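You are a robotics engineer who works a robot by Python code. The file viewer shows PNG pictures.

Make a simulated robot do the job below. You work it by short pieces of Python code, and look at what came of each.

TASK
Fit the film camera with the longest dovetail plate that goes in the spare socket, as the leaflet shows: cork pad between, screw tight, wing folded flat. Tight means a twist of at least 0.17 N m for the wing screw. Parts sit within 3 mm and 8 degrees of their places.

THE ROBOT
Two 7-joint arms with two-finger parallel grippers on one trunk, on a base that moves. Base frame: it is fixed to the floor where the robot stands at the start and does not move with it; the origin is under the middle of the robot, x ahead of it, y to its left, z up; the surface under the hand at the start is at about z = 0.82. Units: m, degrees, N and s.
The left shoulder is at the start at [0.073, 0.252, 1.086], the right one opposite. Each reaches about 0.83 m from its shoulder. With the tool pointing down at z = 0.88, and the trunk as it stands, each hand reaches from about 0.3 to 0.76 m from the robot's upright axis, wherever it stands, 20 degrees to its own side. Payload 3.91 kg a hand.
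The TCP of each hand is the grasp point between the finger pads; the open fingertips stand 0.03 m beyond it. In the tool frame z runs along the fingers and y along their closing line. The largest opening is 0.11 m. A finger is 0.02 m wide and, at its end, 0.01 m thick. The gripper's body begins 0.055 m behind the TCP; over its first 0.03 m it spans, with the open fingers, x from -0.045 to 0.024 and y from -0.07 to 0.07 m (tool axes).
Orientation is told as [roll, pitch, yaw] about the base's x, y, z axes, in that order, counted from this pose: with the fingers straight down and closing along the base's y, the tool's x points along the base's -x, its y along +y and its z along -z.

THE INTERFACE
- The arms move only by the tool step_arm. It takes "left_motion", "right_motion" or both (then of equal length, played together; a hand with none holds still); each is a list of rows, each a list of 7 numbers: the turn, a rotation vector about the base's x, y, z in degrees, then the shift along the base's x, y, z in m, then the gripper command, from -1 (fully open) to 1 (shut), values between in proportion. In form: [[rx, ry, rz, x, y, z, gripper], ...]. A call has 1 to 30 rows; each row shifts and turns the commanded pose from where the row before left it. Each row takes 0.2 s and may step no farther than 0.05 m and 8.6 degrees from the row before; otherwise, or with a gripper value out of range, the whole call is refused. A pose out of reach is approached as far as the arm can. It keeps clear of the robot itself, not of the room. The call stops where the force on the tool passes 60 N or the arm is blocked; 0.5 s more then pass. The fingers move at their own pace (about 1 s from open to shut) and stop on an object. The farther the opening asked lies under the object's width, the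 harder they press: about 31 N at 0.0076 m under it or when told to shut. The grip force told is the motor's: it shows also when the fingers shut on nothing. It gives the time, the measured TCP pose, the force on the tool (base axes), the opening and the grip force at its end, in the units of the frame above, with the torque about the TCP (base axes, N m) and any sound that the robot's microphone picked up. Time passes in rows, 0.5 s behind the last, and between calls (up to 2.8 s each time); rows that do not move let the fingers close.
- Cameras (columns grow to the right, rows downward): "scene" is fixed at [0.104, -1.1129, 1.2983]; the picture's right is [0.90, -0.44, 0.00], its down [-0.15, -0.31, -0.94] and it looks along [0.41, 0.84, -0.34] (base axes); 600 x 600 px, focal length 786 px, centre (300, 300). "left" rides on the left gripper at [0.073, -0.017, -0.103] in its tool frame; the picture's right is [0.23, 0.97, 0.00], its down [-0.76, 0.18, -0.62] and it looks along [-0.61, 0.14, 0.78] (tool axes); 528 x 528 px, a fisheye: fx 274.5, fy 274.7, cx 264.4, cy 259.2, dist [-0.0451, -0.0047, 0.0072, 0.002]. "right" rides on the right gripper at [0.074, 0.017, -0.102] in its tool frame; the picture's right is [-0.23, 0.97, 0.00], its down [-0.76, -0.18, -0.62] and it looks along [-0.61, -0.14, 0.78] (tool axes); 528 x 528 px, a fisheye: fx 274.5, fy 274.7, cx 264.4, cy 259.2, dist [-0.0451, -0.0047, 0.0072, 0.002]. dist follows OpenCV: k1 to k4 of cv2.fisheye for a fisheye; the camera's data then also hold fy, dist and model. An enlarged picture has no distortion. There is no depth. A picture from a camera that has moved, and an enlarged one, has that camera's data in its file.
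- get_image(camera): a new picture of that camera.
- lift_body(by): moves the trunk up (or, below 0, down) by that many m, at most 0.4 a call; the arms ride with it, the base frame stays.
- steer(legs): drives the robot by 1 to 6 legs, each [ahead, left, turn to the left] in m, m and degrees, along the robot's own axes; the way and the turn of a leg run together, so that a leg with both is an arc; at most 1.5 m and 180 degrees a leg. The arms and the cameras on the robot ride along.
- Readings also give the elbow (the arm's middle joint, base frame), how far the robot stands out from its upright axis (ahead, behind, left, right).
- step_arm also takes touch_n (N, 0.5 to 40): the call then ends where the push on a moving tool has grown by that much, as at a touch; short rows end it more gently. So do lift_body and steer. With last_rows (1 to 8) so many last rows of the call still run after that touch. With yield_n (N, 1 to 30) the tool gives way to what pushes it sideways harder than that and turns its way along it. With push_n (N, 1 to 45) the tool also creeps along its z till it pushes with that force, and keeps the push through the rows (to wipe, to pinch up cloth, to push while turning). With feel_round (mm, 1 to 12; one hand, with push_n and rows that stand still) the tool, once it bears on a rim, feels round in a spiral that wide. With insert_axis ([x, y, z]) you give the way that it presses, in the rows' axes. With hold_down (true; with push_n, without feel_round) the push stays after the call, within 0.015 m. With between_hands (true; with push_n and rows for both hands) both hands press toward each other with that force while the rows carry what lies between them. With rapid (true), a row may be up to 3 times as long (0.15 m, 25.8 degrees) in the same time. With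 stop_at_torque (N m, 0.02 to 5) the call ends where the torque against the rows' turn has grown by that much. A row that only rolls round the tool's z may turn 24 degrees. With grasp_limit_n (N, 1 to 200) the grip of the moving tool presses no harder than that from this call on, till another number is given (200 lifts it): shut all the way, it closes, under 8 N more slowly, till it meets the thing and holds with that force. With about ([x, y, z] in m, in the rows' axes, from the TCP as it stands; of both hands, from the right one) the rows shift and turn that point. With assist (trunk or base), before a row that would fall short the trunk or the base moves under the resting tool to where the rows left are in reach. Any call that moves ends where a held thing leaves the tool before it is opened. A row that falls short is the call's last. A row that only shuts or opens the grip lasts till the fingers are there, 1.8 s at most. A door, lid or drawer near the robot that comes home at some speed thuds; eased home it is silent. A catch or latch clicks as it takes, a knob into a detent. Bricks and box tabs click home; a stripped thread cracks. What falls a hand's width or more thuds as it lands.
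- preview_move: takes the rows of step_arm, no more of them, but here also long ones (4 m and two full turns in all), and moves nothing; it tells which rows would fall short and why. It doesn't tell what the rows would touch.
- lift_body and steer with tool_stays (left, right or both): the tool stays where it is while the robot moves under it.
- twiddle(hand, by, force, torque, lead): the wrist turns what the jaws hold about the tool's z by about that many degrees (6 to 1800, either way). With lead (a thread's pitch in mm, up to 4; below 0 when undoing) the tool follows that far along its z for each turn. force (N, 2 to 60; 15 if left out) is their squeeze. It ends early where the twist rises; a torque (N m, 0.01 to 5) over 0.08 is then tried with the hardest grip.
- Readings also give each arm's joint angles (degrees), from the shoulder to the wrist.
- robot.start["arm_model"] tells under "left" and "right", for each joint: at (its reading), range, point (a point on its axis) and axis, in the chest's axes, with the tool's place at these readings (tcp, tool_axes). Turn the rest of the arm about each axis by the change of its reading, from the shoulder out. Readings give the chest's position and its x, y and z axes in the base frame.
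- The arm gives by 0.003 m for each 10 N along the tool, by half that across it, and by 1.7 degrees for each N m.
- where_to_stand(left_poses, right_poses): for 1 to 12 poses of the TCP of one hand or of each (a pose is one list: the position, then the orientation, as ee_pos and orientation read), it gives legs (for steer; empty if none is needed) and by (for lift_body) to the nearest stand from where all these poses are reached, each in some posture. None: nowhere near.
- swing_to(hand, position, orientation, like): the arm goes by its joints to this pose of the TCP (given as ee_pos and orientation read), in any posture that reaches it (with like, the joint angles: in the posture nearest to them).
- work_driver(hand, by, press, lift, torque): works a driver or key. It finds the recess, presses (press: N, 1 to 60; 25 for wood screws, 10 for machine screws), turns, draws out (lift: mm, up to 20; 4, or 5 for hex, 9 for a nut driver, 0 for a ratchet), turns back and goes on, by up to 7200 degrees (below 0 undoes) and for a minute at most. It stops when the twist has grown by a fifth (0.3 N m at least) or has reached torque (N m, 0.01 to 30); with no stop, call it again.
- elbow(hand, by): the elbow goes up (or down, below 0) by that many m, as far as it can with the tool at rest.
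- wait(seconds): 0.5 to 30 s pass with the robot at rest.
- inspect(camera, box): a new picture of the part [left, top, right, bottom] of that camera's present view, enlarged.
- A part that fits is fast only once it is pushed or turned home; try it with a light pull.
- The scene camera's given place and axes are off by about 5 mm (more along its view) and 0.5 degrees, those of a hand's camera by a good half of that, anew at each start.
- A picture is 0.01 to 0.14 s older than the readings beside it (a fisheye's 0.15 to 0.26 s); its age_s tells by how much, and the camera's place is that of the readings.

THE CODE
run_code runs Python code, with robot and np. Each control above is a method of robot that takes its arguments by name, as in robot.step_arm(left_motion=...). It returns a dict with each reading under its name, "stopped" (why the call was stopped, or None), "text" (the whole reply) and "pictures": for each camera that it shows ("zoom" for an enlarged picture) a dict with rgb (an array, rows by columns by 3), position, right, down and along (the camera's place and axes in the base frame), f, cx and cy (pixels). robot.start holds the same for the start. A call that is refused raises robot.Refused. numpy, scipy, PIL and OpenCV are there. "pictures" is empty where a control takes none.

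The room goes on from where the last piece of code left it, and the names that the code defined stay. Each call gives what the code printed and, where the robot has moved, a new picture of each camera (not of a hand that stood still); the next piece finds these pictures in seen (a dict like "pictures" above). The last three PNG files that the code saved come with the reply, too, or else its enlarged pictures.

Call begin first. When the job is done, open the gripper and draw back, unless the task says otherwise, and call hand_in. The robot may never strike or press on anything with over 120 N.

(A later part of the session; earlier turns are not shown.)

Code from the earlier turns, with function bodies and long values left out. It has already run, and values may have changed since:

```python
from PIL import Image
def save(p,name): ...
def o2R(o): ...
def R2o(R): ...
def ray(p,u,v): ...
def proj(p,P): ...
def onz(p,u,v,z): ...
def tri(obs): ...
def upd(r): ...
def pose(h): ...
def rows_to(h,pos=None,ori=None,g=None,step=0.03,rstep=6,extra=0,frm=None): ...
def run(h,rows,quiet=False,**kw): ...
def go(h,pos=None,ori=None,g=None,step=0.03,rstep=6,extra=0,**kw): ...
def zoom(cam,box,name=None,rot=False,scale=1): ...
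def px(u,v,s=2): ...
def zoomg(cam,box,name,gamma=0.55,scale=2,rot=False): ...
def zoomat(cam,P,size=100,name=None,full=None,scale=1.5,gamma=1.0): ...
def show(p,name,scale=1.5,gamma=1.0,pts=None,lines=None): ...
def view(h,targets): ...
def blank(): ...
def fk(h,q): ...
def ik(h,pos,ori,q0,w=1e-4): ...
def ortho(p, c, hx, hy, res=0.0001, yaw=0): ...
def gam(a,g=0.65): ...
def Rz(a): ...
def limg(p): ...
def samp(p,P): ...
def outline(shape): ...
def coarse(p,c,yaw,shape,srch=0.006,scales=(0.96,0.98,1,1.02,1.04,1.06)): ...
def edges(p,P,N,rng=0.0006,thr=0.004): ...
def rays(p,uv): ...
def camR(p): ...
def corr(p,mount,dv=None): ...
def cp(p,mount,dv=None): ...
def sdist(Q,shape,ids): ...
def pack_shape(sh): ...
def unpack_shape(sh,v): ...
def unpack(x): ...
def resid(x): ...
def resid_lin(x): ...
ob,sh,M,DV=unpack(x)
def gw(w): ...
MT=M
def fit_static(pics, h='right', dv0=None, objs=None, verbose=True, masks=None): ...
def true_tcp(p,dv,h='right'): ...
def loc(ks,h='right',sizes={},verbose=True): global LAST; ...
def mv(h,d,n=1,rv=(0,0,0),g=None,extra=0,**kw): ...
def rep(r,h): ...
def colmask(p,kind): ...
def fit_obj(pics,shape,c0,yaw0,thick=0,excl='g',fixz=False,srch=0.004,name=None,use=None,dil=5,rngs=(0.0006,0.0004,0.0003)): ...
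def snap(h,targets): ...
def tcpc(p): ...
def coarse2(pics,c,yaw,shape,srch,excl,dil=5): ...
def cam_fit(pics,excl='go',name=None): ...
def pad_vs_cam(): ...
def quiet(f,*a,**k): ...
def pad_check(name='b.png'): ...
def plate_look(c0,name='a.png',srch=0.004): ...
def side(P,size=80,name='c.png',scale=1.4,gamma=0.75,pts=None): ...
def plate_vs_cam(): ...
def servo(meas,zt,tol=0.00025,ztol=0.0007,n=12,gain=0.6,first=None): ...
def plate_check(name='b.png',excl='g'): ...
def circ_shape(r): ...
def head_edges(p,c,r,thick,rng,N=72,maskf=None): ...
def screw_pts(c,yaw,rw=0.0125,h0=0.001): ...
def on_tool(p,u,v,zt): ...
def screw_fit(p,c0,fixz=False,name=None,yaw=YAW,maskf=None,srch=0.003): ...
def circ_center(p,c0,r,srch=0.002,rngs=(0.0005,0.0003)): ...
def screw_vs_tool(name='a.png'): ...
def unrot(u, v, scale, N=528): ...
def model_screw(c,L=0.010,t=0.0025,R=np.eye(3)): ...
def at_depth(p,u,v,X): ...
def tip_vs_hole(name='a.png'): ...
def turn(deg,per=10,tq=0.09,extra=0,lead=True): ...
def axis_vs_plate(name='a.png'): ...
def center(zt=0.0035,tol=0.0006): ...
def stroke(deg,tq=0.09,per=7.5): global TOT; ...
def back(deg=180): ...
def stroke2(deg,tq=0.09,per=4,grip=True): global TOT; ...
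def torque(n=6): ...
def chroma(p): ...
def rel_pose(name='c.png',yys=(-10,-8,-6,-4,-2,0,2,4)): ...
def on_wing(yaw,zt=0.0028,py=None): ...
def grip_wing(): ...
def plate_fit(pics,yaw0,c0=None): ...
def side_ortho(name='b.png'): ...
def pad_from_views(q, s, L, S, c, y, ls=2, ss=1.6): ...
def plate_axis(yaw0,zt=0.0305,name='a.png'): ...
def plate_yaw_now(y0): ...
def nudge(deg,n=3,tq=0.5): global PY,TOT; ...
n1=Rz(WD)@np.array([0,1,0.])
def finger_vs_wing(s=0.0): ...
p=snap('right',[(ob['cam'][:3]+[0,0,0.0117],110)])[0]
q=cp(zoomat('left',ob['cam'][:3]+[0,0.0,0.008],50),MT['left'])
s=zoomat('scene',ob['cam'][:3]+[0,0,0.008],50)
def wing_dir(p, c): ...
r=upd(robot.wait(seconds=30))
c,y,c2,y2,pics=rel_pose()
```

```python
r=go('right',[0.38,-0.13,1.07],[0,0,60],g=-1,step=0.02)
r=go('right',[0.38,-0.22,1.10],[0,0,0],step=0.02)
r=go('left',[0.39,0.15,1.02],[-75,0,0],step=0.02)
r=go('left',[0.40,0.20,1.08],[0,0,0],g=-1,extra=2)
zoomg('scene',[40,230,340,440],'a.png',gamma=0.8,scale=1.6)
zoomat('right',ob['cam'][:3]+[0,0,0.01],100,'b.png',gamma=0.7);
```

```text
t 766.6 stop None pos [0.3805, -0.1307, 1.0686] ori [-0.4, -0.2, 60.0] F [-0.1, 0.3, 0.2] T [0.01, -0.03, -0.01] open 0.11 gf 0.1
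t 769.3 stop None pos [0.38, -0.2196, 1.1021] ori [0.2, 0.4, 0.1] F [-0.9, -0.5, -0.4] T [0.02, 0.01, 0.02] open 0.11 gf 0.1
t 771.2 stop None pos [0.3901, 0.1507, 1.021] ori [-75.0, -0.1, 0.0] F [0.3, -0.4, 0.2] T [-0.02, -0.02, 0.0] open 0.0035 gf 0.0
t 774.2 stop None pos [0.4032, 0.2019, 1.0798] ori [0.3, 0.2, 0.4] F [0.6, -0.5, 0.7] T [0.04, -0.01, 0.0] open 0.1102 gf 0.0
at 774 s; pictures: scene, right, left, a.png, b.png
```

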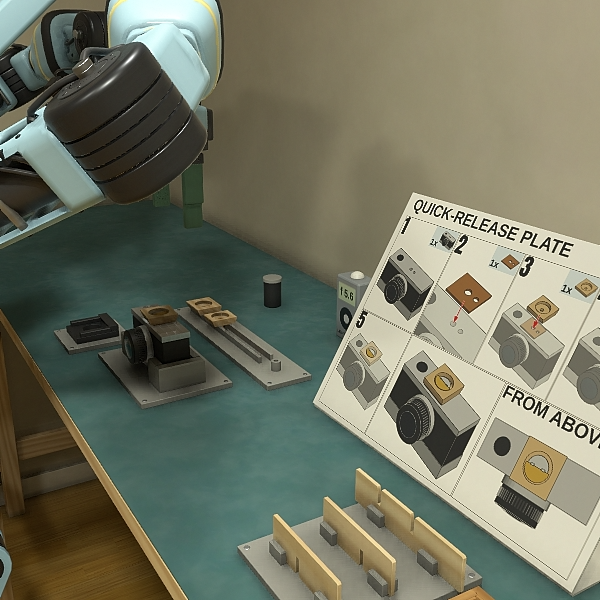

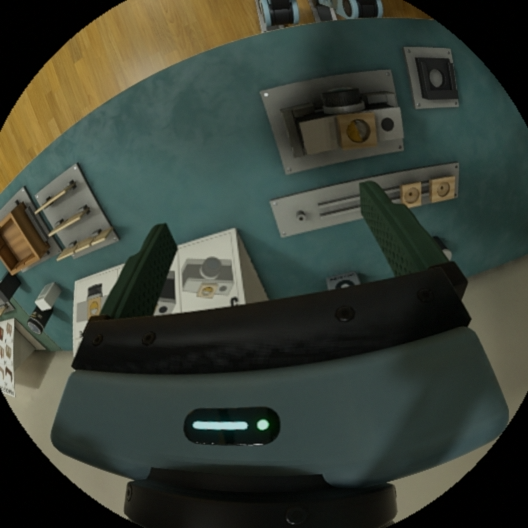

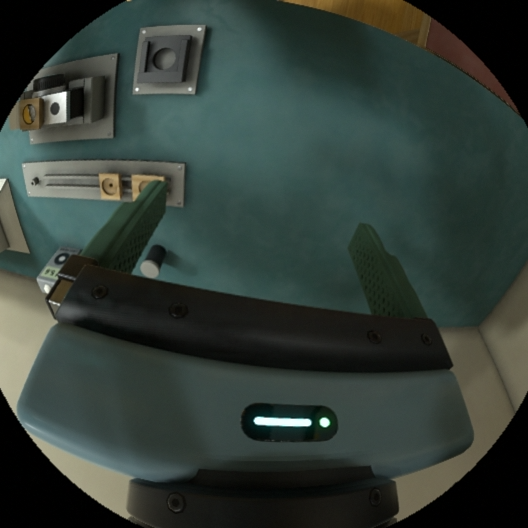

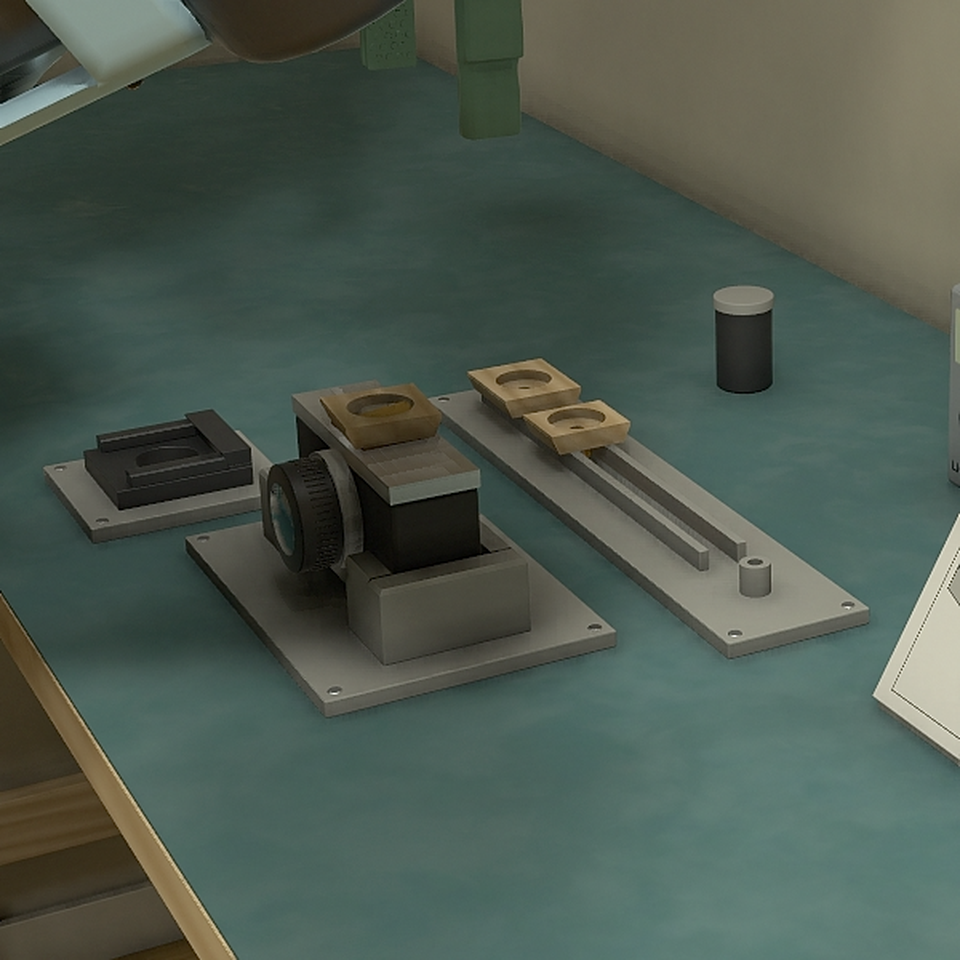

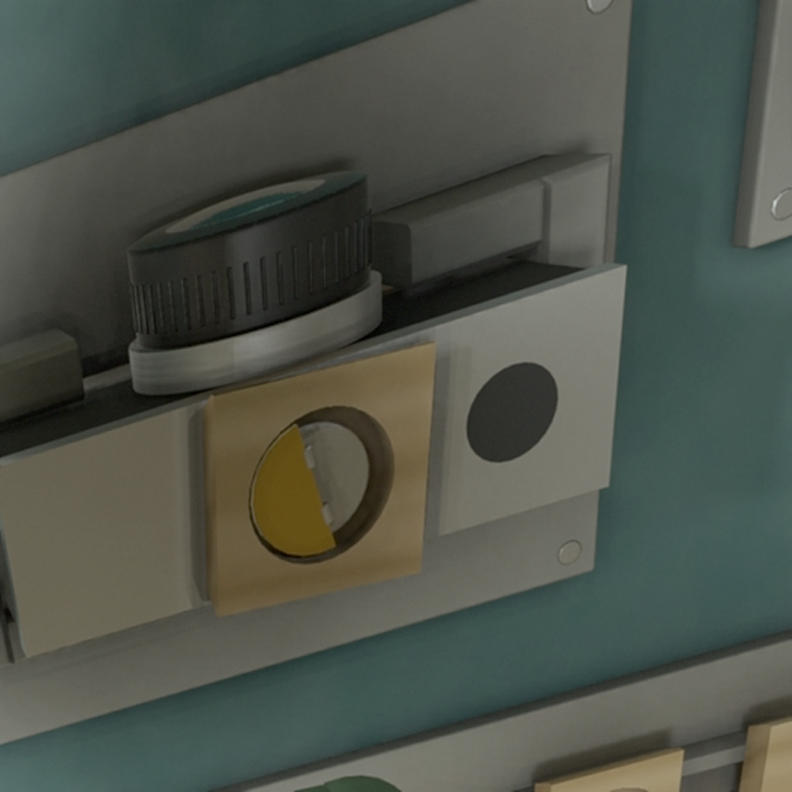

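Request:
hand_in()

```text
Handed in.
```

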